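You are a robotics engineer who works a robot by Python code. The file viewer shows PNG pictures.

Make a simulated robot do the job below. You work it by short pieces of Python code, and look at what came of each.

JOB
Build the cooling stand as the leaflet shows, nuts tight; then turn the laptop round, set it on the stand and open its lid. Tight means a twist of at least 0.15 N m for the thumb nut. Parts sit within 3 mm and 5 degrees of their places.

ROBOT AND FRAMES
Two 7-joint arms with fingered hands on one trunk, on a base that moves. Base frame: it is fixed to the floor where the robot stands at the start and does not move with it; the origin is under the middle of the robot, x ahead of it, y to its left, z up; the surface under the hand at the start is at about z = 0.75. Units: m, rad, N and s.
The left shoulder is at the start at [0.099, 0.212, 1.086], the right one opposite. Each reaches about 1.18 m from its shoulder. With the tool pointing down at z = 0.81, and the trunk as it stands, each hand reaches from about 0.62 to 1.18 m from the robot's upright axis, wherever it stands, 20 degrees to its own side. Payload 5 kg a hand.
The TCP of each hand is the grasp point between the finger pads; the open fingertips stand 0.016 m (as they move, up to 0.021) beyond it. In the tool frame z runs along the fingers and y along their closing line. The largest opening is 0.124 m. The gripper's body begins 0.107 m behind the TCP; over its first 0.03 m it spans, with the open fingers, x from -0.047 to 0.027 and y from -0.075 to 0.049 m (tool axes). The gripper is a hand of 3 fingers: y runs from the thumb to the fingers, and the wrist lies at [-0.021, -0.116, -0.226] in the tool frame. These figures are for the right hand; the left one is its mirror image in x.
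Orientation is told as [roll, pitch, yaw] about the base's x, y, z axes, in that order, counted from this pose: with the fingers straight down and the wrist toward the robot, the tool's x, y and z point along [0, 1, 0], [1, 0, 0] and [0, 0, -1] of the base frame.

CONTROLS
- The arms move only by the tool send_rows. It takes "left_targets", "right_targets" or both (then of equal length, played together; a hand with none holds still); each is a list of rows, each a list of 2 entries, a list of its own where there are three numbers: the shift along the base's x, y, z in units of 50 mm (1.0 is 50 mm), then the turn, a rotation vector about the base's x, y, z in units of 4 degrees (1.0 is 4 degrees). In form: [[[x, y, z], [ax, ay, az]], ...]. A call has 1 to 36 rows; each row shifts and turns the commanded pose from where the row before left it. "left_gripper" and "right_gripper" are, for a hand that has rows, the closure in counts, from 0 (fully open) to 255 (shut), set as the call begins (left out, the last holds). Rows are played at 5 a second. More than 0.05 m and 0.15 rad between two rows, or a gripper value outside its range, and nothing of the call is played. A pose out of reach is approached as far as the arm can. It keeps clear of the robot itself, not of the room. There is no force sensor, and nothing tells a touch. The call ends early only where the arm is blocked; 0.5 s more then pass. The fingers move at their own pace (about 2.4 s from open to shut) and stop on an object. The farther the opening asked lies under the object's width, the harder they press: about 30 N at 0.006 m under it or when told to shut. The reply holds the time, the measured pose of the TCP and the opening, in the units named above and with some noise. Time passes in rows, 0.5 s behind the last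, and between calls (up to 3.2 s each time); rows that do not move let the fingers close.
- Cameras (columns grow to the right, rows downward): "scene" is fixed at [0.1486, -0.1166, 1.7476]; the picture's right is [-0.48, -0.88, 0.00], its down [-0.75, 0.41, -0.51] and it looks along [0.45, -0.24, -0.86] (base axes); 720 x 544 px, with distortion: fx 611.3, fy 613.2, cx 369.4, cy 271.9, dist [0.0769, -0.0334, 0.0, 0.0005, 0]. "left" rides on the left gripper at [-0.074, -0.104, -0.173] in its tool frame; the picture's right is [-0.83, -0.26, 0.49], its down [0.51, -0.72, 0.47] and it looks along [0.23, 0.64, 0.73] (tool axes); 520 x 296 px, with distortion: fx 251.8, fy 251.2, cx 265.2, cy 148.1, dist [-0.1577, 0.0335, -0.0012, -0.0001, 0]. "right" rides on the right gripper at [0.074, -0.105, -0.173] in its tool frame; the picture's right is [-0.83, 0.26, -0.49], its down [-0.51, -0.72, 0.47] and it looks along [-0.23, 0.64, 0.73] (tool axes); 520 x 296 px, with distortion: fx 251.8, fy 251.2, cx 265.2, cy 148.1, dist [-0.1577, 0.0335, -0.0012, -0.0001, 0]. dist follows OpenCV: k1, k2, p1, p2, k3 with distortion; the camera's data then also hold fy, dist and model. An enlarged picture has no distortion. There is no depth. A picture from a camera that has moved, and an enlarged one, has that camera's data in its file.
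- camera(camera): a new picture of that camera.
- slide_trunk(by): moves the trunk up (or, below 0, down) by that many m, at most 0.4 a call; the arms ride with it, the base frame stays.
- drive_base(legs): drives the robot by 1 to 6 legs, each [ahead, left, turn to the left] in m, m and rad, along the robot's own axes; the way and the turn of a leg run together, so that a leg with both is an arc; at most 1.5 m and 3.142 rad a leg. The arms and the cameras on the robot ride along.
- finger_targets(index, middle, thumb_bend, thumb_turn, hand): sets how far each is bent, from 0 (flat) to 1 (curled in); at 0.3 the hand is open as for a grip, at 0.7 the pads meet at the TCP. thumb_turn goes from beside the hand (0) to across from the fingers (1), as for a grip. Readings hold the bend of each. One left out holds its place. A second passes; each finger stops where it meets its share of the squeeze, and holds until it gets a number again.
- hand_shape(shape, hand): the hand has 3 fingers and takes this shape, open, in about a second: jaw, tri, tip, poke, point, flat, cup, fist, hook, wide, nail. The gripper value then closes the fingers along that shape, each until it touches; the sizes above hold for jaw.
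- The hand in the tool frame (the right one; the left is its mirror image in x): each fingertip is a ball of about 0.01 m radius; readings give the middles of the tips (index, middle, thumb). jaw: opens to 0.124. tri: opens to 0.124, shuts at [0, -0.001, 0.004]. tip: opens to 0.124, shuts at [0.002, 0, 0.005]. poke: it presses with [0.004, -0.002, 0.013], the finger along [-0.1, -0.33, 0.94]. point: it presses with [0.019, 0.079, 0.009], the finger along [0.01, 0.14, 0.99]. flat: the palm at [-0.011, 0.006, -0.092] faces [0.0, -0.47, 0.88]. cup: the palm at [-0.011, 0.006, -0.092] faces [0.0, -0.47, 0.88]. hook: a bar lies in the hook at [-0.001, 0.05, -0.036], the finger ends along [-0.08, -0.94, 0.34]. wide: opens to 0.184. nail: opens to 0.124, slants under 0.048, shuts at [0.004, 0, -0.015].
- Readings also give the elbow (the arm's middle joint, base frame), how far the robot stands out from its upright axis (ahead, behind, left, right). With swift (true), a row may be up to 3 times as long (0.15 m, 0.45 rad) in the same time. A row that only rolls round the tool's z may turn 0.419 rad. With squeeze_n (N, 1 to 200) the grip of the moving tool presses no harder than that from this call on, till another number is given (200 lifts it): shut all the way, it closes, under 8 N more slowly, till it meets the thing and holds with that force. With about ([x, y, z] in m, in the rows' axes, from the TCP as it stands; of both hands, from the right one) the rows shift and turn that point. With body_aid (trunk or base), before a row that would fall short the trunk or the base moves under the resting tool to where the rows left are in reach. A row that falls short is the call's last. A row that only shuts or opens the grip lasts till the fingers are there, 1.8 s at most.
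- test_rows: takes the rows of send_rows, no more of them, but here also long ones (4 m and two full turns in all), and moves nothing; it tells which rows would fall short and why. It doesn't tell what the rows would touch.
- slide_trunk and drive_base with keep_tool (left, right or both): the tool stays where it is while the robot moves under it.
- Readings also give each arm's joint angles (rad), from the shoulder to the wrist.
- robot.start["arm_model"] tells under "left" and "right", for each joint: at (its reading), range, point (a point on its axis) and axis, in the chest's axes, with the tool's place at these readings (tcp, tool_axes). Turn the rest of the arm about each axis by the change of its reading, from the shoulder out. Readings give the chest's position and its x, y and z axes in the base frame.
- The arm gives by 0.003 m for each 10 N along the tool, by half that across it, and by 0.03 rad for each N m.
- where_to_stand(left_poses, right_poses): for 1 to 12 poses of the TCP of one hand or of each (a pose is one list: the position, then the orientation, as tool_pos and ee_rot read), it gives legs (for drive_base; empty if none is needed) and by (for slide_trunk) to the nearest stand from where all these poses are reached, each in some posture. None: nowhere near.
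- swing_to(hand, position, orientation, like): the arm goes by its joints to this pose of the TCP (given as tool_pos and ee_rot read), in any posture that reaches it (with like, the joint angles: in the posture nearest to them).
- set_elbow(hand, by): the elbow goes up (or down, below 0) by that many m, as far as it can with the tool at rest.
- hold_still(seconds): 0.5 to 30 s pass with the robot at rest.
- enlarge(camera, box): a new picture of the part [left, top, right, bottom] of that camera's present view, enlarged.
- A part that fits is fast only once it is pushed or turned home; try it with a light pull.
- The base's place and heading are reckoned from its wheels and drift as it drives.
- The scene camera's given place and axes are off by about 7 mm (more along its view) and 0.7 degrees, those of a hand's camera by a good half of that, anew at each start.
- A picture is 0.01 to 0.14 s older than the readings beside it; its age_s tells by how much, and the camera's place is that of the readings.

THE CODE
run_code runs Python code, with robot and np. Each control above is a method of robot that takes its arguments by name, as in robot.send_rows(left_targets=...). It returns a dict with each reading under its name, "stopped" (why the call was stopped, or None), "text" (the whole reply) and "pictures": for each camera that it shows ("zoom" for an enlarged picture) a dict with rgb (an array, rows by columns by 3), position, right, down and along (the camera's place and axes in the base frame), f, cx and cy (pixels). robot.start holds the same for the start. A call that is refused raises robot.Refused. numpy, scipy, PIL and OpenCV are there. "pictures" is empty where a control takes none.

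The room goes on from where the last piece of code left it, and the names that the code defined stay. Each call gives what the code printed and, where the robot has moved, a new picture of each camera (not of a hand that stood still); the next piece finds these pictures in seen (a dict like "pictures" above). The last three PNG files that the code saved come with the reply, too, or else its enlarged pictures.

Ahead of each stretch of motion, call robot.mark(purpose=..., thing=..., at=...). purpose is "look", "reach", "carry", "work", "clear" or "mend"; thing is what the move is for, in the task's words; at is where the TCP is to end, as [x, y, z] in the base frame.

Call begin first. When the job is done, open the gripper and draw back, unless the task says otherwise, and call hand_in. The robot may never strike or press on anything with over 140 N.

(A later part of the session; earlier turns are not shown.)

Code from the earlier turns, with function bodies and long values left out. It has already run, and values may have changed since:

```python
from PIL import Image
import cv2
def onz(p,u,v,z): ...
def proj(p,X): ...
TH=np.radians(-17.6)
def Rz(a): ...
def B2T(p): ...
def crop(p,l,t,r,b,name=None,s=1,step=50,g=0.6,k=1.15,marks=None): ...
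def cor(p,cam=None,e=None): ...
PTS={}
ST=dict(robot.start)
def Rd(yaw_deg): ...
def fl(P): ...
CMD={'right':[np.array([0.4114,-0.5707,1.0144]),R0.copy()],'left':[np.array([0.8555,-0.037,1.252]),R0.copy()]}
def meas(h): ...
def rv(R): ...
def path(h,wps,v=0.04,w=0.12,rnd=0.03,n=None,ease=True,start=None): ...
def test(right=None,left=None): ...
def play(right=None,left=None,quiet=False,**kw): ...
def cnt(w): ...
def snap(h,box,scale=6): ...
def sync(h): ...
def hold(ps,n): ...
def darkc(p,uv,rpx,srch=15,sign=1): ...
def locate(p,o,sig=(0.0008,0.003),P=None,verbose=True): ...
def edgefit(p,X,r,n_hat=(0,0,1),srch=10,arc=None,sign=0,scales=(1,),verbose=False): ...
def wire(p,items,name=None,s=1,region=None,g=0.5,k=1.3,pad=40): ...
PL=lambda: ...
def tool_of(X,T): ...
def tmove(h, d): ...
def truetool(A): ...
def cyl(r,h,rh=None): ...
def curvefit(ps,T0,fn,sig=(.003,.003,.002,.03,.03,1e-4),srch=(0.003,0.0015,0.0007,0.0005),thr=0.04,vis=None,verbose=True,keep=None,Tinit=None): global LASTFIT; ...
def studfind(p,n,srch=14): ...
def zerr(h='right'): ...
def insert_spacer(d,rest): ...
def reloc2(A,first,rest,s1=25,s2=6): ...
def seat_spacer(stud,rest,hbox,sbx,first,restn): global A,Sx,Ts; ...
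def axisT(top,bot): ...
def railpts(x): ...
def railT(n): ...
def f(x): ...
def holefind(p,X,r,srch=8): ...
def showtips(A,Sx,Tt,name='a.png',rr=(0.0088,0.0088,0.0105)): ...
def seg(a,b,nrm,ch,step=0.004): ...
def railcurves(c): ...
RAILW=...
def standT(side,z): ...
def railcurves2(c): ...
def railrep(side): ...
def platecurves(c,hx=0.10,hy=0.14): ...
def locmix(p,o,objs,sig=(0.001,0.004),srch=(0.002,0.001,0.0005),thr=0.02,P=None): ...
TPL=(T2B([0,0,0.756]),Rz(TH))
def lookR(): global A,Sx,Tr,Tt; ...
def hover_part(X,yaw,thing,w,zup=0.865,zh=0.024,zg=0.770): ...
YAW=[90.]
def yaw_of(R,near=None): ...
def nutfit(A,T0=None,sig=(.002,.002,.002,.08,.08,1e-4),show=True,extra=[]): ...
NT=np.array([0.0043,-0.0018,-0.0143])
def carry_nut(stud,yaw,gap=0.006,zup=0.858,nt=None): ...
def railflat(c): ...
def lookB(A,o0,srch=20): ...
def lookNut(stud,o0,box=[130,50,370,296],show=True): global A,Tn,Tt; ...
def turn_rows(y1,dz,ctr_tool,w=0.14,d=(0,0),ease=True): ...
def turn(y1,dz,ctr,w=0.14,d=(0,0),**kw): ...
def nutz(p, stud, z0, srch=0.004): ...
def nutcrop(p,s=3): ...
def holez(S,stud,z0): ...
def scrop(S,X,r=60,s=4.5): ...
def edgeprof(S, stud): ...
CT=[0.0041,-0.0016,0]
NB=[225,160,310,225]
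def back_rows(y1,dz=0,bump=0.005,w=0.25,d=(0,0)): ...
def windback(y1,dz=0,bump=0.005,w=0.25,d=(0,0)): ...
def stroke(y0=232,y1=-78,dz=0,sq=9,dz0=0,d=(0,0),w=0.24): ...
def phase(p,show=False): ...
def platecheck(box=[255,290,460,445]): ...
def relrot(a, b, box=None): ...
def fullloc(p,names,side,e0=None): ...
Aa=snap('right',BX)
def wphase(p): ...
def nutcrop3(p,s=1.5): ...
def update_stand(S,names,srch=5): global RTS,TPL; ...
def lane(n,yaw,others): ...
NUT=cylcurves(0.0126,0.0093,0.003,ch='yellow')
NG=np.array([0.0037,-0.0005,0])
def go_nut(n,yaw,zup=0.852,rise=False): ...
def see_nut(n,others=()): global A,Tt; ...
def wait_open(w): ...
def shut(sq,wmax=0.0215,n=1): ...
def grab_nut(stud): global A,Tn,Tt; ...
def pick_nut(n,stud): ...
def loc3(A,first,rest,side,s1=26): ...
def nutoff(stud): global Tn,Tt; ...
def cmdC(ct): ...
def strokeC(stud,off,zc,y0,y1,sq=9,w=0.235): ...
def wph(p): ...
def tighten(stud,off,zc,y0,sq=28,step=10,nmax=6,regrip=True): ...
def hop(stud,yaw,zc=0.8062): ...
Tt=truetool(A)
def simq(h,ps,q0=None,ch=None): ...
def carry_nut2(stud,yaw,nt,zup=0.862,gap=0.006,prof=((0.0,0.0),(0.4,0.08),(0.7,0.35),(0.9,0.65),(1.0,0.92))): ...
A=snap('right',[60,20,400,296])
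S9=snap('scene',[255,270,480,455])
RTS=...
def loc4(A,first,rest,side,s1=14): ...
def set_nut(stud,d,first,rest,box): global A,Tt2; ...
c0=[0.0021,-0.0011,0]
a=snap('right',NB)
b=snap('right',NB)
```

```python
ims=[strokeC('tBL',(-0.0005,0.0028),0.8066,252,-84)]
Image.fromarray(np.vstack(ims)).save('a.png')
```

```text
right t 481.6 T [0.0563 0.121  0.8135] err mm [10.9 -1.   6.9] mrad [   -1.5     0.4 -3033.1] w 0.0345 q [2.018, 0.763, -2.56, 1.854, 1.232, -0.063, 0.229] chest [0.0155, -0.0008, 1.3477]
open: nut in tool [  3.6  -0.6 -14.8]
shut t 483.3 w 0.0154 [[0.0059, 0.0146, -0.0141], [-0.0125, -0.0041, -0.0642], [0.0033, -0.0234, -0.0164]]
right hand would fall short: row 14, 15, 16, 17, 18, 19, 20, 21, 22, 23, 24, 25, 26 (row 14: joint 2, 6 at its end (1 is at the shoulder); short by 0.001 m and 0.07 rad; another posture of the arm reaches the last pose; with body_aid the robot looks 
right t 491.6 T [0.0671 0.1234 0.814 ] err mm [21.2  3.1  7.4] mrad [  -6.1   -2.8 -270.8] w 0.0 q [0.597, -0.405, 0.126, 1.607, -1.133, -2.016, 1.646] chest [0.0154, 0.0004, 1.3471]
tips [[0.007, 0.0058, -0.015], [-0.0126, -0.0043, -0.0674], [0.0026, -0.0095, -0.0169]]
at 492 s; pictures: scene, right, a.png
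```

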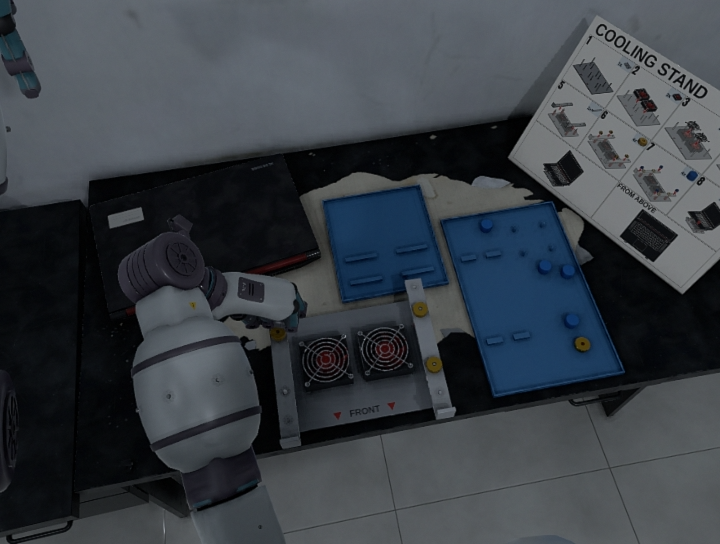

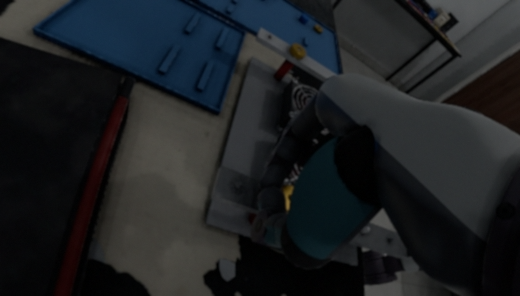

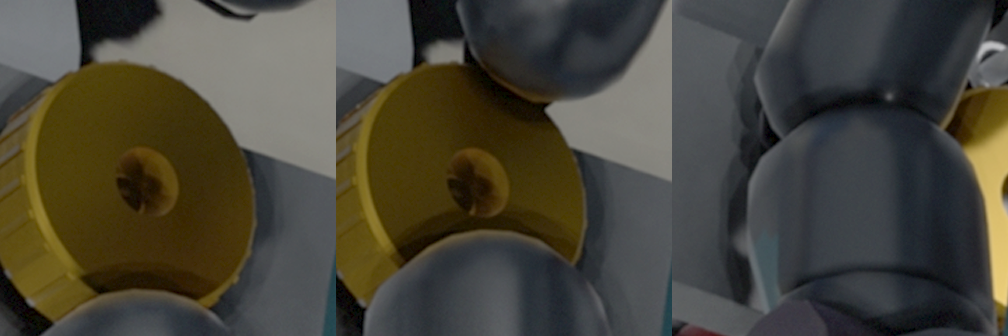

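```python
print(ST['text'][:900])
_play0=play
class Short(Exception): pass
def play(right=None,left=None,quiet=False,tol=(0.012,0.06),**kw):
    r=_play0(right,left,quiet,**kw)
    for h,ps in (('right',right),('left',left)):
        if ps:
            p,R=meas(h)
            if r['stopped'] or 'short' in r['text'] or np.linalg.norm(p-CMD[h][0])>tol[0] or np.linalg.norm(rv(R@CMD[h][1].T))>tol[1]:
                print(r['text'][:500]); raise Short(h)
    return r
S9=snap('scene',[245,270,480,455])
Tp=curvefit([S9],TPL,platecurves,sig=(.005,.005,1e-4,1e-4,1e-4,.05),thr=0.02,srch=(0.004,0.002,0.001,0.0005))
crop(S9,0,0,S9['rgb'].shape[1],S9['rgb'].shape[0],'a.png',s=0.8,step=100,marks=[proj(cor(S9),PTS[n]) for n in PTS if n[0] in 'pt'])
print(ST['right_elbow'],B2T(np.array(ST['right_elbow'])))
```

```text
time_s: 491.6
left_tool_pos: [0.8553, -0.0373, 1.2538]
left_ee_rot: [0.003, -0.001, 0.001]
left_grip_width: 0.1237
left_shape: jaw
left_bend: [0.3, 0.3, 0.3, 0.97]
left_fingertips: [[-0.0093, 0.0713, 0.0037], [0.0159, 0.072, 0.0045], [0.0004, -0.0726, 0.0017]]
left_joint angles: [1.389, -0.093, -0.386, 1.389, 0.098, -1.864, 0.412]
left_elbow: [0.4796, 0.1537, 1.1653]
right_tool_pos: [0.6069, -0.1848, 0.814]
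right_ee_rot: [0.003, -0.006, -2.043]
right_grip_width: 0.0
right_shape: nail
right_bend: [0.76, 0.99, 0.54, 1.0]
right_fingertips: [[0.007, 0.0058, -0.015], [-0.0126, -0.0043, -0.0674], [0.0026, -0.0095, -0.0169]]
right_joint angles: [0.597, -0.405, 0.126, 1.607, -1.133, -2.016, 1.646]
right_elbow: [0.2128, -0.0264, 0.9356]
right hand out of reach, approached as far as the arm can: row 14 (row 14: joint 2, 6 at its end (1 is at the shoulder); short by 0.001 m and 0.07 rad)
right join
fit T [-0.0008  0.0003  0.756 ] rot deg [-0.   -0.   -0.36] n [121] med res px 0.24
[0.2128, -0.0264, 0.9356] [-0.3564  0.1557  0.9356]
at 492 s; pictures: a.png
```

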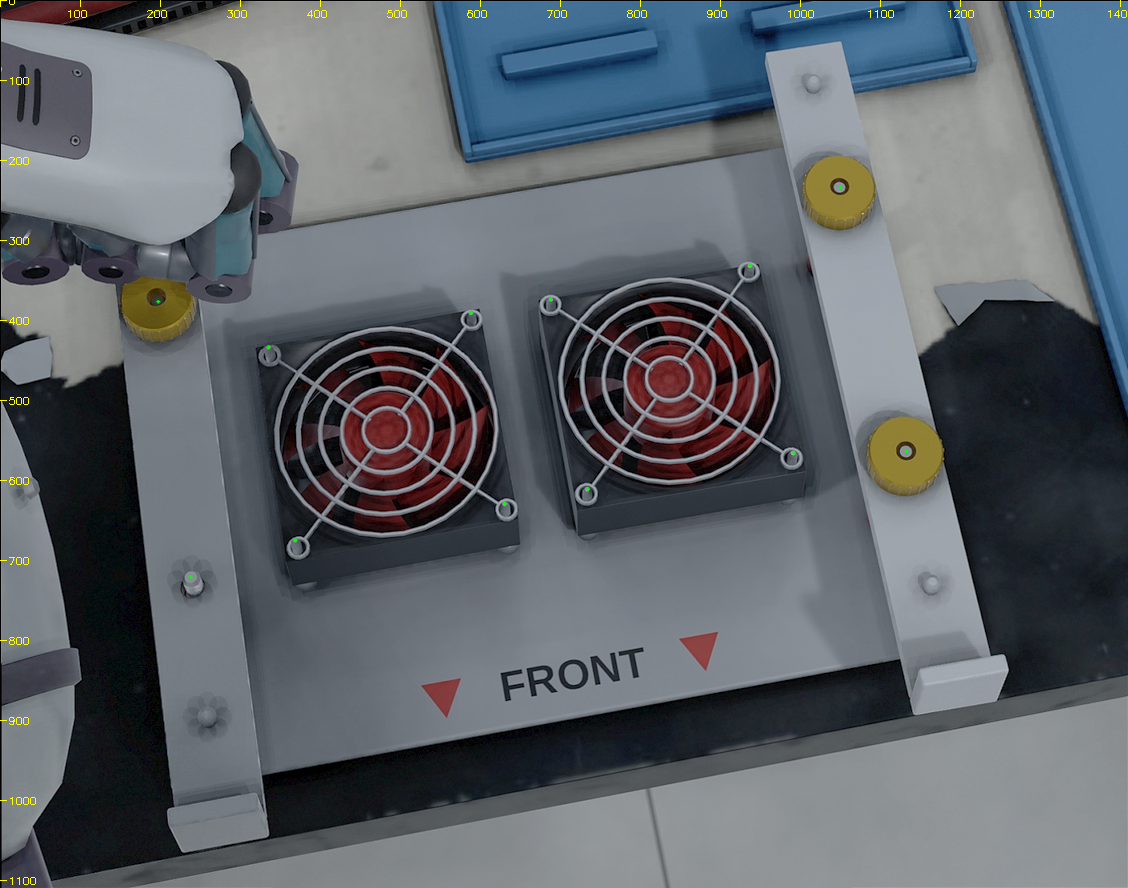

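```python
sync('right'); YAW[0]=-99; print(yaw_of(CMD['right'][1])); update_stand(S9,['tFL','tFR','tBR']); print(holez(S9,'tBL',0.823),edgeprof(S9,'tBL'))
robot.mark(purpose='mend',thing='thumb nut',at=fl(PTS['tBL']+[0,0,-0.014]))
Cw=PTS['tBL']+Rz(TH)@[-0.0005,0.0026,0]
def at_stud(C,yaw,z): return (np.r_[C[:2],z]-Rd(yaw)@np.array(CT),Rd(yaw))
ps=path('right',[(CMD['right'][0]+[0,0,0.012],CMD['right'][1]),at_stud(Cw,-80,0.826),at_stud(Cw,-50,0.826)],v=0.01,w=0.12,rnd=0.004)
full=ps[1::2]+[at_stud(Cw,y,0.8125) for y in np.linspace(-30,248,14)]+[at_stud(Cw,y,0.8066) for y in np.linspace(228,-80,15)]
print(len(full),test(full)[:300]); print(simq('right',full).round(2))
```

```text
-99.51759154962393
shift mm [0.06 0.17 0.  ] deg 0.024 res [0.1  0.14 0.12]
(np.float64(0.8241), np.float64(0.3)) 0.8149
34 right hand would fall short: row 1 (row 1: joint 2, 6 at its end (1 is at the shoulder); short by 0.008 m and 0.0 rad; another posture of the arm reaches the last pose; with body_aid the robot looks for a place from which the rows are in reach)
right fingertips at the last pose, as now bent (base fr
[[ 0.6  -0.4   0.12  1.62 -1.14 -2.03  1.62]
 [ 0.51 -0.37  0.03  1.74 -1.1  -1.95  1.43]
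 [ 0.44 -0.33 -0.03  1.82 -1.03 -1.86  1.26]
 [ 0.39 -0.28 -0.07  1.89 -0.93 -1.78  1.09]
 [ 0.36 -0.24 -0.09  1.93 -0.85 -1.73  0.99]
 [ 0.3  -0.14 -0.12  2.   -0.63 -1.59  0.76]
 [ 0.27 -0.01 -0.12  2.05 -0.35 -1.5   0.5 ]
 [ 0.27  0.13 -0.12  2.06 -0.02 -1.42  0.24]
 [ 0.3   0.27 -0.13  2.03  0.32 -1.36 -0.02]
 [ 0.36  0.4  -0.18  1.96  0.65 -1.34 -0.32]
 [ 0.45  0.49 -0.24  1.86  0.93 -1.37 -0.65]
 [ 0.56  0.53 -0.33  1.75  1.15 -1.48 -0.97]
 [ 0.67  0.53 -0.43  1.64  1.28 -1.63 -1.28]
 [ 0.78  0.52 -0.54  1.54  1.35 -1.79 -1.57]
 [ 0.87  0.5  -0.66  1.47  1.36 -1.94 -1.85]
 [ 0.95  0.49 -0.79  1.44  1.32 -2.07 -2.14]
 [ 1.02  0.48 -0.93  1.46  1.25 -2.15 -2.43]
 [ 1.08  0.5  -1.08  1.51  1.16 -2.19 -2.73]
 [ 1.13  0.53 -1.23  1.6   1.04 -2.18 -3.03]
 [ 1.07  0.5  -1.09  1.51  1.14 -2.19 -2.76]
 [ 1.01  0.48 -0.93  1.45  1.24 -2.15 -2.45]
 [ 0.94  0.48 -0.78  1.43  1.31 -2.07 -2.15]
 [ 0.86  0.49 -0.65  1.47  1.34 -1.94 -1.86]
 [ 0.77  0.51 -0.52  1.54  1.33 -1.79 -1.56]
 [ 0.66  0.53 -0.42  1.64  1.26 -1.61 -1.27]
 [ 0.54  0.53 -0.33  1.76  1.13 -1.45 -0.95]
 [ 0.44  0.5  -0.26  1.87  0.91 -1.34 -0.59]
 [ 0.35  0.42 -0.21  1.97  0.61 -1.3  -0.23]
 [ 0.3   0.3  -0.17  2.03  0.27 -1.35  0.09]
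 [ 0.27  0.15 -0.16  2.06 -0.07 -1.43  0.36]
 [ 0.28  0.   -0.16  2.03 -0.4  -1.53  0.62]
 [ 0.31 -0.13 -0.14  1.97 -0.68 -1.64  0.88]
 [ 0.37 -0.24 -0.09  1.87 -0.89 -1.77  1.13]
 [ 0.46 -0.34 -0.01  1.75 -1.04 -1.9   1.4 ]]
at 492 s; pictures: scene
```

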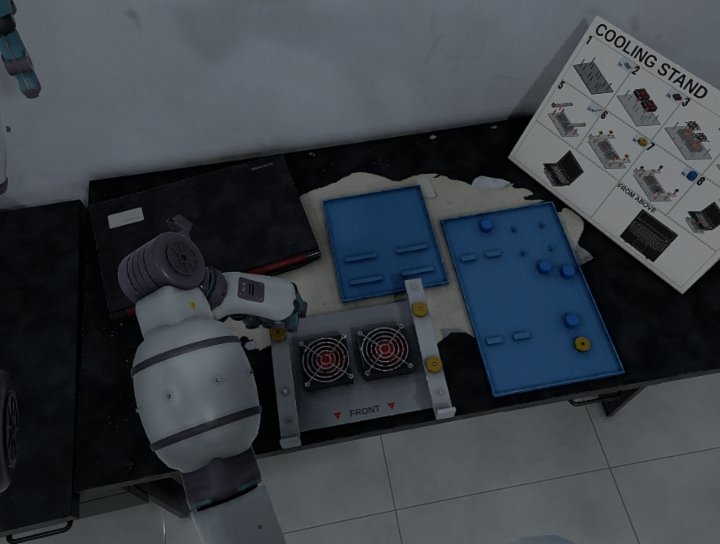

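```python
P0,Rn=CMD['right']
ps=path('right',[(P0+Rz(TH)@[-0.002,0,0.011],Rd(-88)),at_stud(Cw,-66,0.827),at_stud(Cw,-45,0.827)],v=0.01,w=0.13,rnd=0.003)
print(len(ps),test(ps)[:200])
play(ps,right_gripper=cnt(0.035),squeeze_n=200); YAW[0]=-45
print(ST['right_grip_width'])
ps=back_rows(232,0,0.0,0.245); n=len(ps)
ps=[(p-[0,0,z],R) for (p,R),z in zip(ps,[0]*(n-2)+[0.006,0.012])]+[at_stud(Cw,232,0.8105),at_stud(Cw,232,0.8068)]
print(test(ps)[:200]); play(ps); YAW[0]=232
a0=snap('right',NB); print(wph(a0)); Image.fromarray(nutcrop(a0,2)).save('b.png')
```

```text
9 every row is in reach
right fingertips at the last pose, as now bent (base frame): [[0.595, -0.186, 0.842], [0.573, -0.186, 0.895], [0.584, -0.175, 0.844]]
right t 494.4 T [0.0466 0.1175 0.8268] err mm [-1.5 -0.7 -0.2] mrad [ 7.8 -0.7 -2.5] w 0.0349 q [0.396, 0.042, -0.297, 1.963, -0.581, -1.885, 1.154] chest [0.0152, 0.0005, 1.3473]
0.0349
every row is in reach
right fingertips at the last pose, as now bent (base frame): [[0.565, -0.197, 0.821], [0.581, -0.165, 0.864], [0.611, -0.165, 0.823]]
right t 499.6 T [0.0439 0.1234 0.8072] err mm [-1.7 -0.1  0.4] mrad [-0.9 -4.4 -1.9] w 0.0349 q [1.515, 0.555, -1.761, 1.532, 1.564, -1.792, -2.705] chest [0.0156, 0.0007, 1.3468]
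(np.float64(12.191814473348003), np.float64(4.13), array([  6.1,   0.3, -14.7]))
at 500 s; pictures: scene, right, b.png
```

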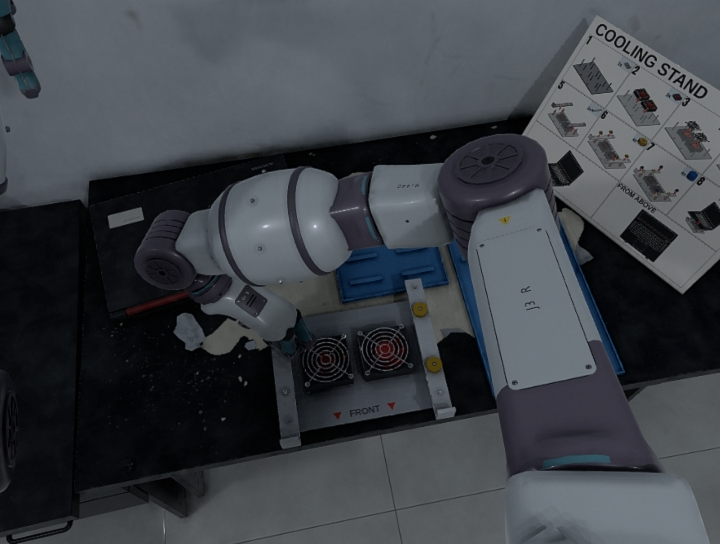

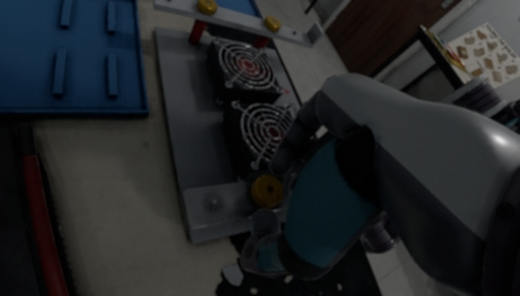

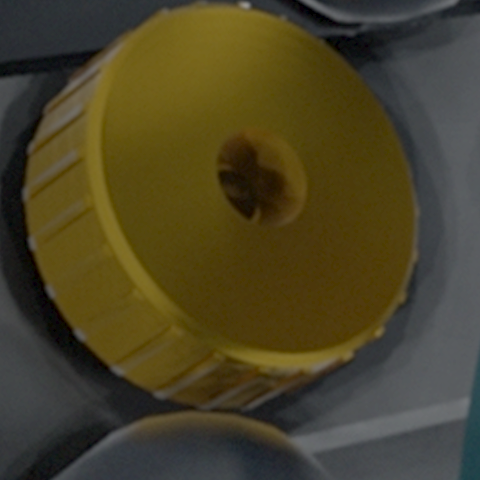

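```python
robot.mark(purpose='work',thing='thumb nut',at=fl(PTS['tBL']+[0,0,-0.014]))
play([tmove('right',[0.0007,-0.0025,-0.0002])],quiet=True); OFFL=(Rz(TH).T@(cmdC(CT)-PTS['tBL']))[:2]; print(OFFL)
shut(9); a=snap('right',NB)
turn(-63,0,CT,w=0.235); b=snap('right',NB)
ims=[np.hstack([nutcrop(p,1.4) for p in (a0,a,b)])]
ims.append(strokeC('tBL',OFFL,0.8066,230,-63))
Image.fromarray(np.vstack(ims)).save('a.png')
```

```text
[0.0002 0.0001]
shut t 501.9 w 0.0178 [[0.005, 0.0169, -0.0128], [-0.0127, -0.0033, -0.0648], [0.0027, -0.0225, -0.015]]
right t 507.3 T [0.0467 0.1159 0.8064] err mm [-0.9 -0.6 -0.2] mrad [ 1.4 -2.7 -2.4] w 0.0168 q [1.183, 0.648, -1.436, 1.852, 0.653, -2.009, 2.553] chest [0.0161, 0.0009, 1.3462]
tips [[0.0051, 0.0167, -0.0145], [-0.0124, -0.0014, -0.0707], [0.0034, -0.0216, -0.0163]]
right t 514.6 T [0.0452 0.1211 0.8077] err mm [-1.2 -0.1  1.1] mrad [ 0.  0. -7.] w 0.0377 q [1.716, 0.499, -2.07, 1.524, 1.777, -1.588, -2.705] chest [0.0154, -0.0008, 1.3468]
open: nut in tool [  3.6  -2.3 -14.5]
shut t 515.9 w 0.0202 [[0.005, 0.0171, -0.0148], [-0.0117, -0.0051, -0.0604], [0.0033, -0.0244, -0.0172]]
right t 521.4 T [0.0473 0.1164 0.8074] err mm [-0.3 -0.1  0.8] mrad [ 3.6 -4.9 -9.4] w 0.0169 q [1.19, 0.648, -1.436, 1.854, 0.656, -2.011, 2.559] chest [0.0162, 0.0006, 1.3448]
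tips [[0.005, 0.017, -0.0144], [-0.0117, -0.0032, -0.0713], [0.0027, -0.0231, -0.0172]]
at 521 s; pictures: scene, right, a.png
```

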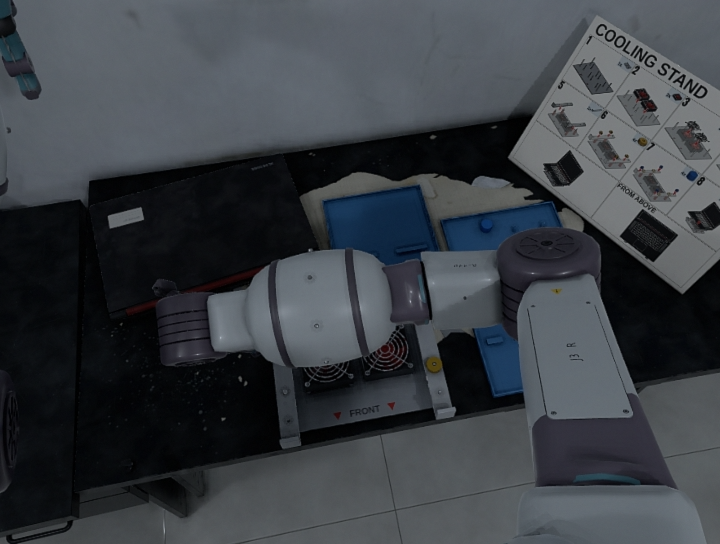

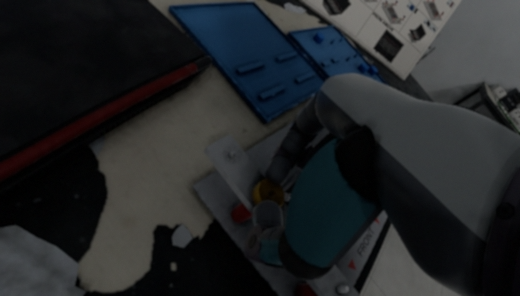

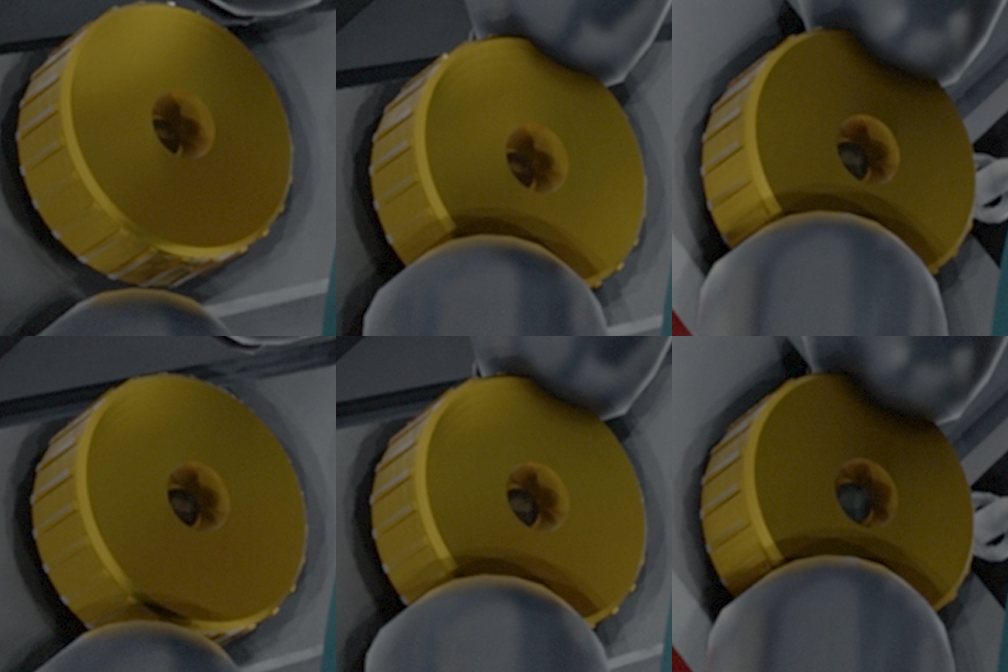

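```python
ims=[strokeC('tBL',OFFL,0.8062,230,-63)]
Image.fromarray(np.vstack(ims)).save('a.png')
ims.append(strokeC('tBL',OFFL,0.8060,230,-63,sq=12))
Image.fromarray(np.vstack(ims)).save('a.png')
```

```text
right t 528.5 T [0.0448 0.1197 0.8061] err mm [-1.6 -1.5 -0.1] mrad [ 3.1 -2.6 -6. ] w 0.0355 q [1.71, 0.501, -2.068, 1.524, 1.772, -1.587, -2.705] chest [0.0142, -0.001, 1.3472]
open: nut in tool [  3.5  -2.4 -14.6]
shut t 530.2 w 0.0182 [[0.0056, 0.0172, -0.0138], [-0.0126, -0.0055, -0.0641], [0.003, -0.0239, -0.0164]]
right t 535.6 T [0.047  0.1157 0.8065] err mm [-0.6 -0.8  0.3] mrad [ 7.2  1.4 -8.4] w 0.017 q [1.185, 0.649, -1.433, 1.852, 0.661, -2.007, 2.553] chest [0.0156, 0.0001, 1.3472]
tips [[0.0053, 0.0153, -0.015], [-0.0119, -0.0029, -0.0711], [0.0033, -0.0214, -0.0167]]
right t 542.9 T [0.0443 0.1212 0.8063] err mm [-2.1  0.   0.3] mrad [ 5.4  3.3 -4. ] w 0.0367 q [1.703, 0.503, -2.059, 1.52, 1.77, -1.59, -2.712] chest [0.0157, -0.0, 1.347]
open: nut in tool [  3.8  -2.2 -14.6]
shut t 544.8 w 0.0181 [[0.0044, 0.0173, -0.0147], [-0.0121, -0.0046, -0.0658], [0.0033, -0.023, -0.0166]]
right t 550.2 T [0.0469 0.1148 0.8069] err mm [-0.8 -1.7  0.9] mrad [ 8.1 -0.4 -7.4] w 0.0172 q [1.183, 0.649, -1.433, 1.852, 0.66, -2.005, 2.555] chest [0.0157, -0.0, 1.3468]
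tips [[0.0065, 0.0158, -0.0155], [-0.0119, -0.0033, -0.0713], [0.0025, -0.0221, -0.0171]]
at 550 s; pictures: scene, a.png
```

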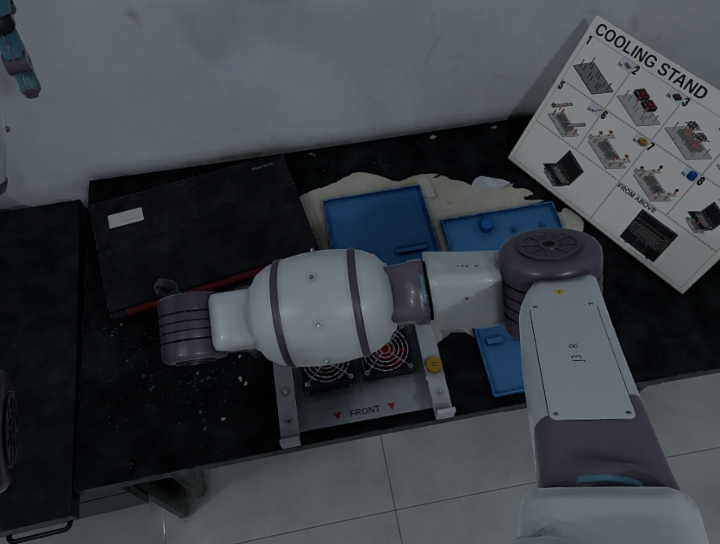

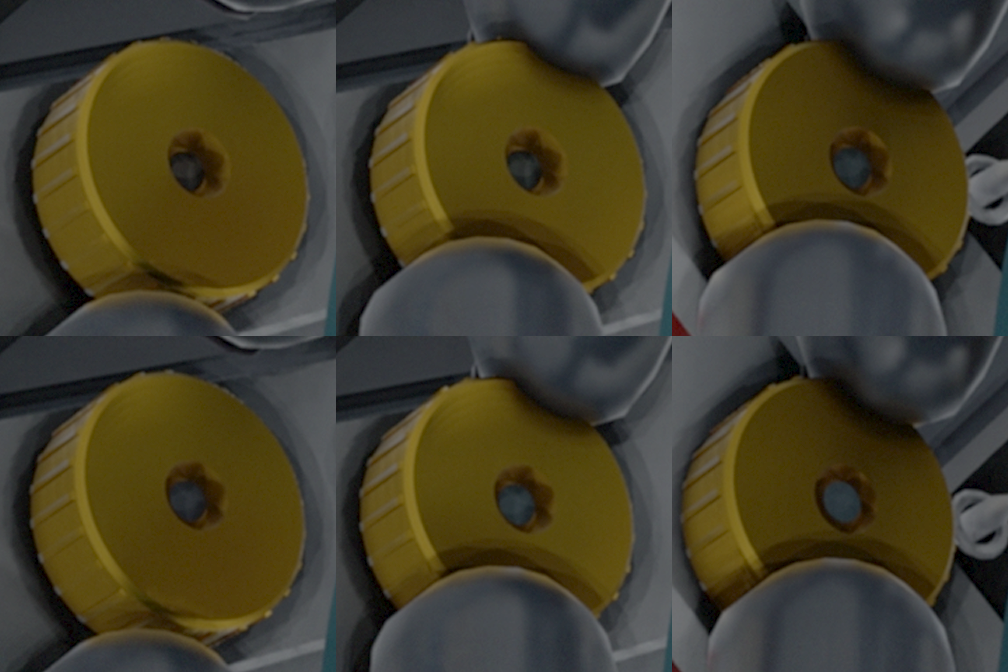

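```python
def depth(p):
    Tt=truetool(p); q=cor(p); X=Tt[0]+Tt[1]@np.array(phase(p)[2])/1000
    c=edgefit(p,X,0.003,srch=5,sign=1); X=onz(q,*c,X[2]); s=edgefit(p,X-[0,0,0.001],0.002,srch=6,sign=-1)
    ax=proj(q,X-[0,0,0.001])-proj(q,X); return round(float((s-c)@ax/(ax@ax)),2)
print('depth now',depth(snap('right',NB)))
e=Rz(TH).T@(PTS['tBL']+Rz(TH)@[OFFL[0]+0.0004,OFFL[1],0]-cmdC(CT))
wait_open(0.035); play(back_rows(205,0.8060-CMD['right'][0][2],0.005,0.245,e[:2])); YAW[0]=205
print(wph(snap('right',NB))); shut(28)
turn(40,0,CT,w=0.2); b=snap('right',NB); print('depth',depth(b),wph(b)); Image.fromarray(nutcrop(b,2)).save('b.png')
```

```text
depth now 0.25
right t 557.2 T [0.0466 0.121  0.8066] err mm [-1.2 -1.8  0.6] mrad [ 0.6  3.6 -7.7] w 0.0358 q [1.686, 0.546, -2.019, 1.454, 1.955, -1.51, -2.45] chest [0.0163, -0.0003, 1.3464]
(np.float64(5.661727645607726), np.float64(4.09), array([  3.8,  -2.7, -14.4]))
shut t 559.1 w 0.0168 [[0.0071, 0.0166, -0.0135], [-0.0129, -0.0041, -0.066], [0.0044, -0.0219, -0.0174]]
right t 563.4 T [0.0581 0.1144 0.8091] err mm [ 3.3 -3.2  3.1] mrad [-1.8  3.7 -3. ] w 0.0146 q [1.456, 1.009, -1.82, 2.009, 0.483, -0.754, 1.112] chest [0.0164, -0.0006, 1.3464]
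tips [[0.0067, 0.0156, -0.0133], [-0.0139, -0.0036, -0.0707], [-0.0003, -0.021, -0.0162]]
depth 0.24 (np.float64(6.9257442261923), np.float64(0.16), array([  4.2,  -2.5, -14.8]))
at 563 s; pictures: scene, right, b.png
```

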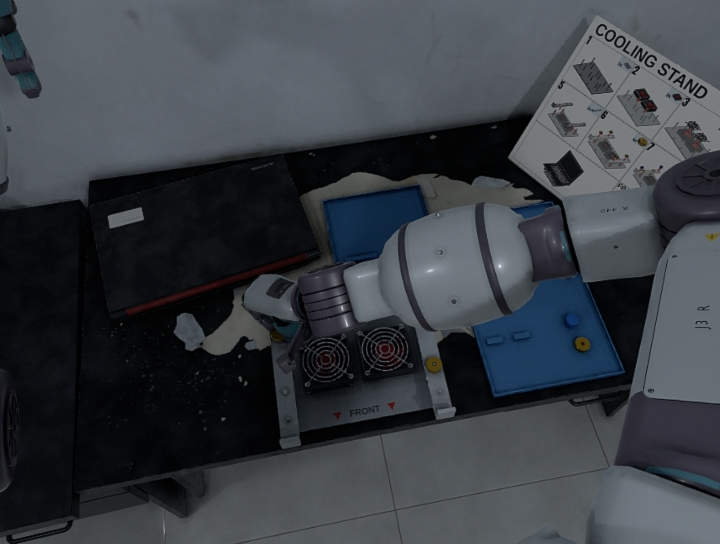

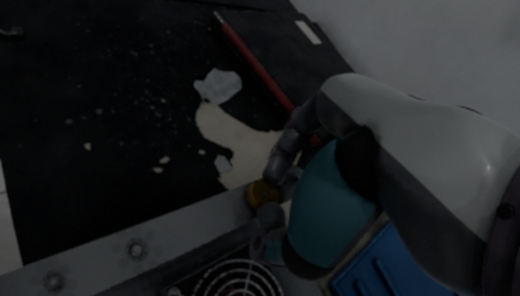

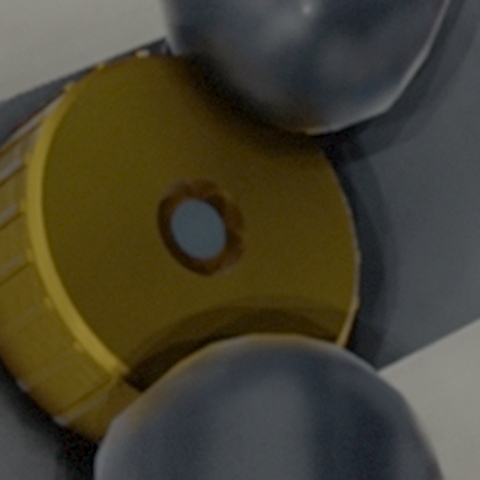

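```python
def centre(tol=0.0012):
    # shift the open pinch so that the nut lies on its line
    a=snap('right',NB); T=truetool(a); X=T[0]+T[1]@[0.004,-0.002,-0.0145]; uv=darkc(a,proj(cor(a),X),22,35)
    Tn=curvefit([a],(onz(cor(a),*uv,X[2]),T[1]@np.diag([1,-1,-1])),NUT,sig=(.004,.004,.0003,1e-3,1e-3,1e-4),srch=(0.003,0.002,0.001,0.0005),thr=0.03,verbose=False)
    e=tool_of(Tn[0],T)-[0.0039,-0.0018,0]; e[2]=0; print('centring error mm',(1000*e).round(1),'n',sum(len(d[4]) for d in LASTFIT))
    Image.fromarray(nutcrop(a,2)).save('b.png')
    if np.linalg.norm(e)>tol: play([(CMD['right'][0]+CMD['right'][1]@e,CMD['right'][1])],quiet=True)
wait_open(0.035); play(back_rows(0,0,0.005,0.245)); YAW[0]=0
centre()
shut(28); print(tighten('tBL',None,None,None,regrip=False))
```

```text
right t 566.9 T [0.0507 0.1165 0.8064] err mm [-1.8  0.9  0.4] mrad [-1.  -4.  -6.9] w 0.0344 q [1.309, 0.892, -1.677, 2.058, 0.349, -1.351, 1.749] chest [0.0152, 0.0, 1.3472]
centring error mm [-0.3  0.1  0. ] n 62
shut t 568.6 w 0.0183 [[0.0054, 0.0177, -0.0143], [-0.0137, -0.0042, -0.0671], [0.0024, -0.021, -0.0171]]
start (np.float64(0.9468112284954153), np.float64(4.16), array([  4.8,  -1.4, -14.4]))
-10 nut moved -0.8 mag 4.73 in tool [  4.6  -1.6 -14.4] x index/thumb 0.005 0.0007 w 0.0175 zerr 0.2
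-20 nut moved -0.7 mag 4.87 in tool [  4.2  -2.3 -14.6] x index/thumb 0.005 -0.0009 w 0.0169 zerr 1.0
(True, np.float64(-1.5756602884735087))
at 570 s; pictures: scene, right, b.png, a.png
```

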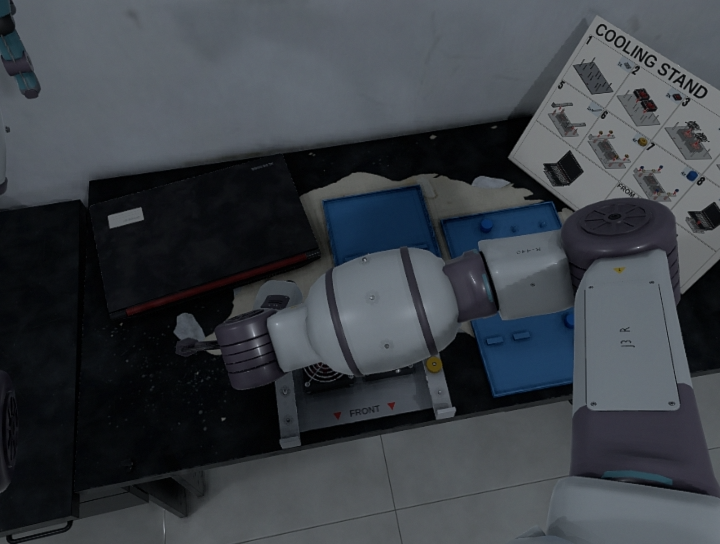

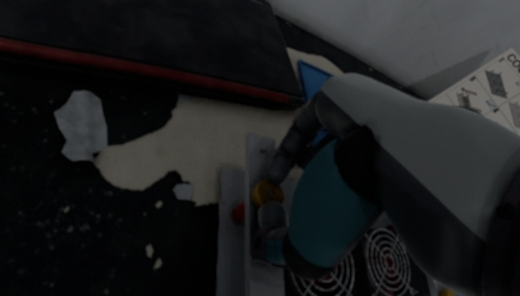

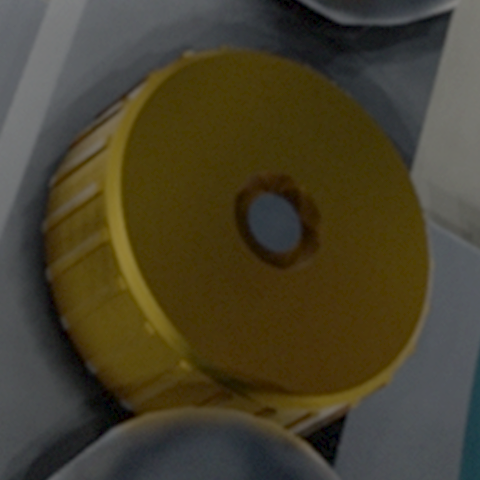

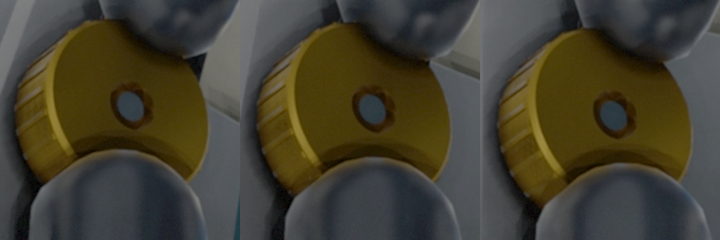

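```python
print(tighten('tBL',None,None,None,regrip=False,nmax=4))
```

```text
start (np.float64(2.522471516968924), np.float64(4.96), array([  4.2,  -2.3, -14.8]))
-30 nut moved 1.0 mag 5.22 in tool [  5.   -2.4 -14.7] x index/thumb 0.005 -0.001 w 0.0171 zerr 0.7
-40 nut moved -0.1 mag 4.79 in tool [  6.4  -2.7 -14.5] x index/thumb 0.005 -0.0011 w 0.0161 zerr 0.6
(True, np.float64(0.8816354910395496))
at 572 s; pictures: scene, right, a.png
```

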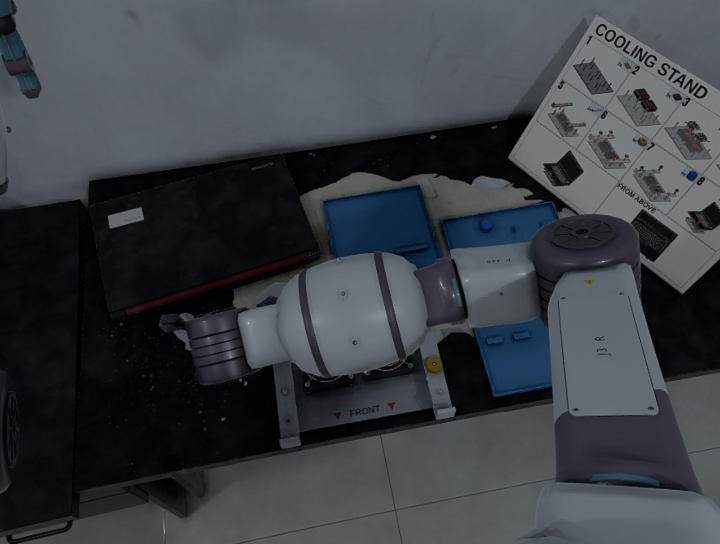

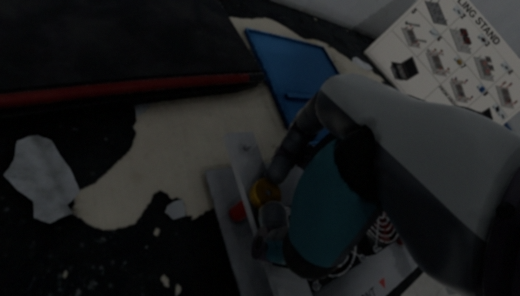

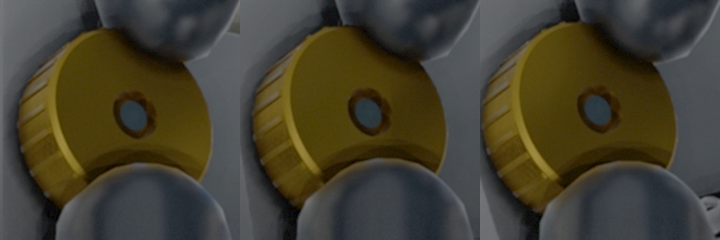

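```python
wait_open(0.036)
def sdepth(p,X0):
    q=cor(p); g=cv2.GaussianBlur(p['rgb'][...,1].astype(np.float32),(0,0),1.0); gr=cv2.GaussianBlur(p['rgb'][...,0].astype(np.float32),(0,0),1.0); gb=cv2.GaussianBlur(p['rgb'][...,2].astype(np.float32),(0,0),1.0)
    p['ch_g']=np.log(g+3); p['ch_mg']=-np.log(g+3)
    a=np.linspace(0,2*np.pi,60,endpoint=False); n=np.c_[np.cos(a),np.sin(a),0*a]; t=np.c_[-np.sin(a),np.cos(a),0*a]
    X=onz(q,*darkc(p,proj(q,X0),22*q['f']/1510/np.linalg.norm(X0-q['position'])*0.2,25),X0[2])
    H=curvefit([p],(X,np.eye(3)),lambda c:[(n*0.0031,t,-n,'g')],sig=(.002,.002,1e-5,1e-5,1e-5,1e-5),srch=(0.0008,0.0005,0.0003),thr=0.04,verbose=False); nh=len(LASTFIT[0][4]); Q1=LASTFIT[0][5]
    S=curvefit([p],(H[0]-[0,0,0.0007],np.eye(3)),lambda c:[(n*0.0019,t,n,'g')],sig=(1e-5,1e-5,.002,1e-5,1e-5,1e-5),srch=(0.0006,0.0004,0.0003),thr=0.04,verbose=False); ns=len(LASTFIT[0][4]); Q2=LASTFIT[0][5]
    c=proj(q,H[0]); im=crop(p,c[0]-35,c[1]-35,c[0]+35,c[1]+35,None,s=6,step=0,marks=np.vstack([Q1,Q2]))
    return round(1000*(H[0][2]-S[0][2]),2),nh,ns,im
An3=snap('right',NB); R_=[sdepth(p,truetool(p)[0]+truetool(p)[1]@[0.004,-0.002,-0.0142]) for p in (Aa,An3)]
print([r[:3] for r in R_]); Image.fromarray(np.hstack([r[3] for r in R_])).save('a.png')
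```

```text
[(np.float64(1.67), 7, 4), (np.float64(1.44), 3, 1)]
at 574 s; pictures: scene, right, a.png
```

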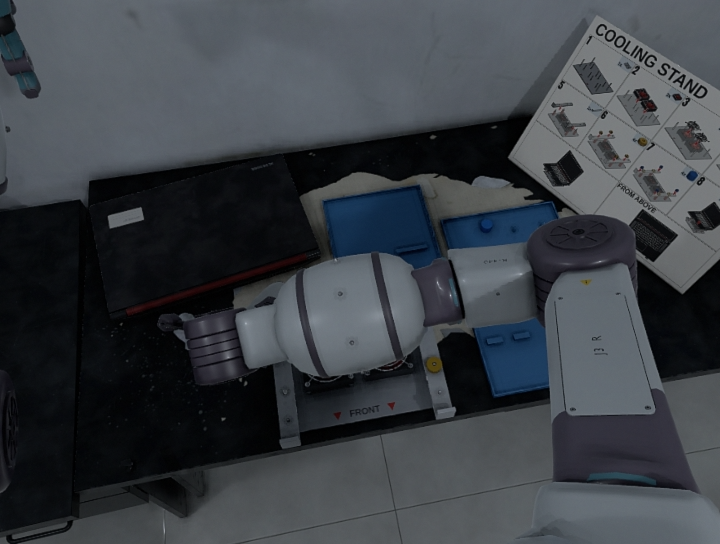

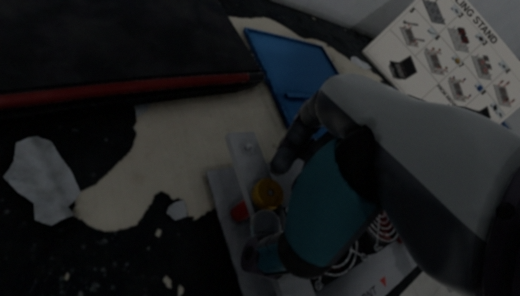

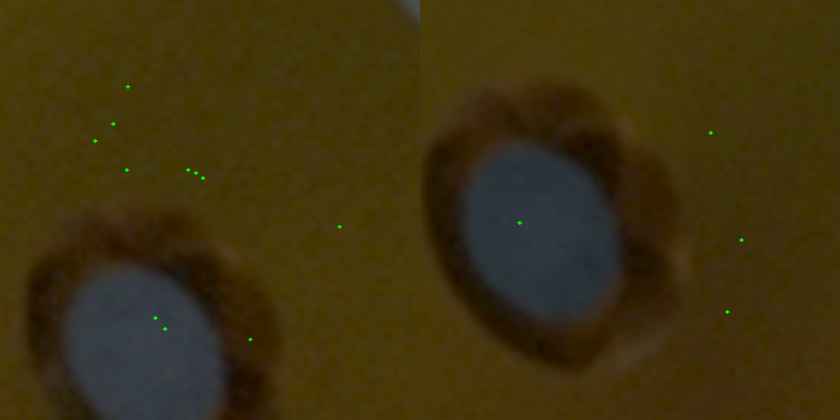

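```python
def sdepth(p,X0):
    q=cor(p); a_=cv2.GaussianBlur(p['rgb'].astype(np.float32),(0,0),1.0)
    p['ch_g']=np.log(a_[...,1]+3); p['ch_b']=np.log(a_[...,2]+8)
    a=np.linspace(0,2*np.pi,60,endpoint=False); n=np.c_[np.cos(a),np.sin(a),0*a]; t=np.c_[-np.sin(a),np.cos(a),0*a]
    c=proj(q,X0).astype(int); sc=q['f']/np.linalg.norm(X0-q['position'])/1000; R=int(5*sc); w=cv2.GaussianBlur(a_[c[1]-R:c[1]+R,c[0]-R:c[0]+R,2],(0,0),sc); j,i=np.unravel_index(w.argmax(),w.shape)
    X=onz(q,c[0]-R+i,c[1]-R+j,X0[2]-0.0007)+[0,0,0.0007]
    H=curvefit([p],(X,np.eye(3)),lambda c:[(n*0.0031,t,-n,'g')],sig=(.002,.002,1e-5,1e-5,1e-5,1e-5),srch=(0.0007,0.0005,0.0003),thr=0.04,verbose=False); nh=len(LASTFIT[0][4]); Q1=LASTFIT[0][5]
    S=curvefit([p],(H[0]-[0,0,0.0007],np.eye(3)),lambda c:[(n*0.0019,t,n,'b')],sig=(1e-5,1e-5,.002,1e-5,1e-5,1e-5),srch=(0.0006,0.0004,0.0003),thr=0.04,verbose=False); ns=len(LASTFIT[0][4]); Q2=LASTFIT[0][5]
    c=proj(q,H[0]); r=4.6*sc; im=crop(p,c[0]-r,c[1]-r,c[0]+r,c[1]+r,None,s=210/r,step=0,marks=np.vstack([Q1,Q2]))
    return round(1000*(H[0][2]-S[0][2]),2),nh,ns,cv2.resize(im,(420,420))
R_=[sdepth(p,truetool(p)[0]+truetool(p)[1]@[0.004,-0.002,-0.0142]) for p in (Aa,An3)]
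print([r[:3] for r in R_]); Image.fromarray(np.hstack([r[3] for r in R_])).save('a.png')
```

```text
[(np.float64(0.14), 35, 60), (np.float64(0.28), 36, 60)]
at 574 s; pictures: a.png
```

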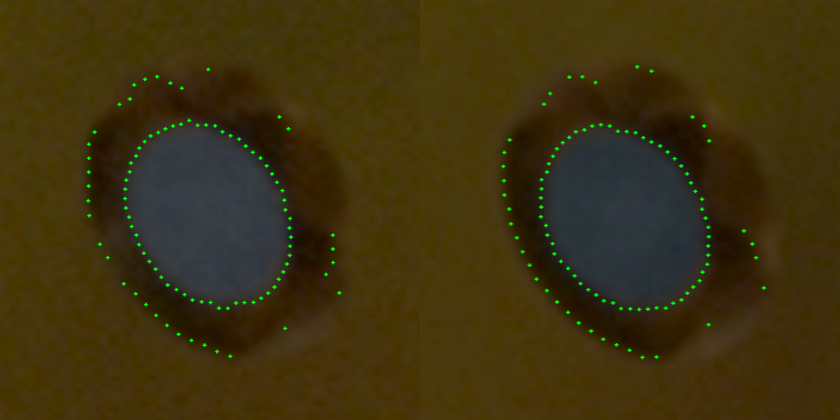

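```python
def plan_to(G,yaw,zup,prof,zh=0.026,v=0.035,w=0.14):
    P0,Rn=CMD['right']; y0=yaw_of(Rn); Rw=Rd(yaw); d=(G-P0)*[1,1,0]; d/=np.linalg.norm(d)
    a=np.r_[P0[:2],zup]+0.012*d; b=np.r_[G[:2],zup-0.015]-0.03*d
    wp=[(np.r_[P0[:2],zup-0.015],Rn)]+[(a+(b-a)*s+[0,0,0.008*(0<s<1)],Rd(y0+(yaw-y0)*r)) for s,r in prof]+[(G+[0,0,zh+0.022],Rw),(G+[0,0,zh],Rw)]
    return path('right',wp,v=v,w=w,rnd=0.012)
G=np.r_[PTS['n4'][:2],0.7485]-Rd(115)@NG+Rz(TH)@[0.001,0.0005,0]
ps=plan_to(G,115,0.852,((0,0.06),(0.15,0.4),(0.4,0.72),(0.7,0.92),(1,1)))
print(len(ps),test(ps)[:200]); print(simq('right',ps)[::2].round(2))
```

```text
27 every row is in reach
right fingertips at the last pose, as now bent (base frame): [[0.345, -0.61, 0.789], [0.366, -0.641, 0.832], [0.354, -0.668, 0.792]]
[[ 1.23  0.73 -1.51  1.97  0.52 -1.85  2.23]
 [ 1.28  0.82 -1.54  2.07  0.5  -1.77  2.09]
 [ 1.31  0.93 -1.59  2.15  0.43 -1.56  1.88]
 [ 1.33  1.05 -1.64  2.19  0.39 -1.32  1.66]
 [ 1.36  1.16 -1.68  2.2   0.4  -1.06  1.41]
 [ 1.4   1.27 -1.73  2.18  0.5  -0.78  1.09]
 [ 1.49  1.36 -1.83  2.13  0.77 -0.53  0.61]
 [ 1.61  1.41 -1.95  2.06  1.34 -0.42 -0.17]
 [ 1.61  1.47 -1.94  1.97  1.9  -0.54 -0.96]
 [ 1.59  1.52 -1.91  1.86  2.15 -0.77 -1.46]
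 [ 1.58  1.56 -1.91  1.76  2.23 -0.95 -1.75]
 [ 1.57  1.59 -1.93  1.67  2.26 -1.08 -1.96]
 [ 1.54  1.58 -1.96  1.55  2.31 -1.12 -2.14]
 [ 1.49  1.53 -2.01  1.47  2.38 -1.08 -2.24]]
at 574 s; pictures: scene
```

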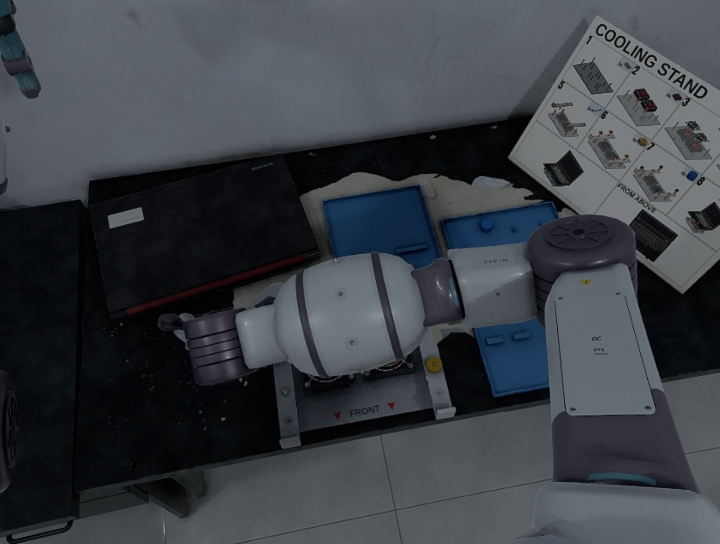

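```python
robot.mark(purpose='reach',thing='thumb nut',at=fl(G))
play(hold(ps,1)); YAW[0]=115
A=snap('right',[130,110,330,296]); locate(A,{'n4':holefind(A,PTS['n4'],0.003,22)},sig=(0.001,0.004)); Tt=truetool(A); print(B2T(Tt[0]),1000*tool_of(PTS['n4'],Tt))
wire(A,[((PTS['n4'],Rz(TH)),cyl(0.0126,0.0093,0.003),(0,255,0))],'a.png',s=0.8,region=[200,0,1350,1150])
S9=snap('scene',[245,290,470,455]); update_stand(S9,['tBL','tFL','tFR','tBR'])
Image.fromarray(np.hstack([scrop(S9,PTS[n],60,3) for n in ('tBL','tBR','tFR')])).save('b.png')
```

```text
right t 579.8 T [-0.039  -0.387   0.7732] err mm [-1.7 -1.4 -1.3] mrad [-5.9 -3.8 -9. ] w 0.0371 q [1.335, 1.534, -1.852, 1.478, 2.367, -1.073, -2.224] chest [0.0145, -0.0009, 1.3471]
view e [-0.     -0.0008  0.0002  0.0029 -0.0001  0.0001] res px {'n4': 0.1}
[-0.0392 -0.3868  0.7743] [ 2.6026 -0.2442 10.7001]
shift mm [-0.   -0.03  0.  ] deg 0.003 res [0.08 0.12 0.13 0.07]
at 580 s; pictures: scene, right, a.png, b.png
```

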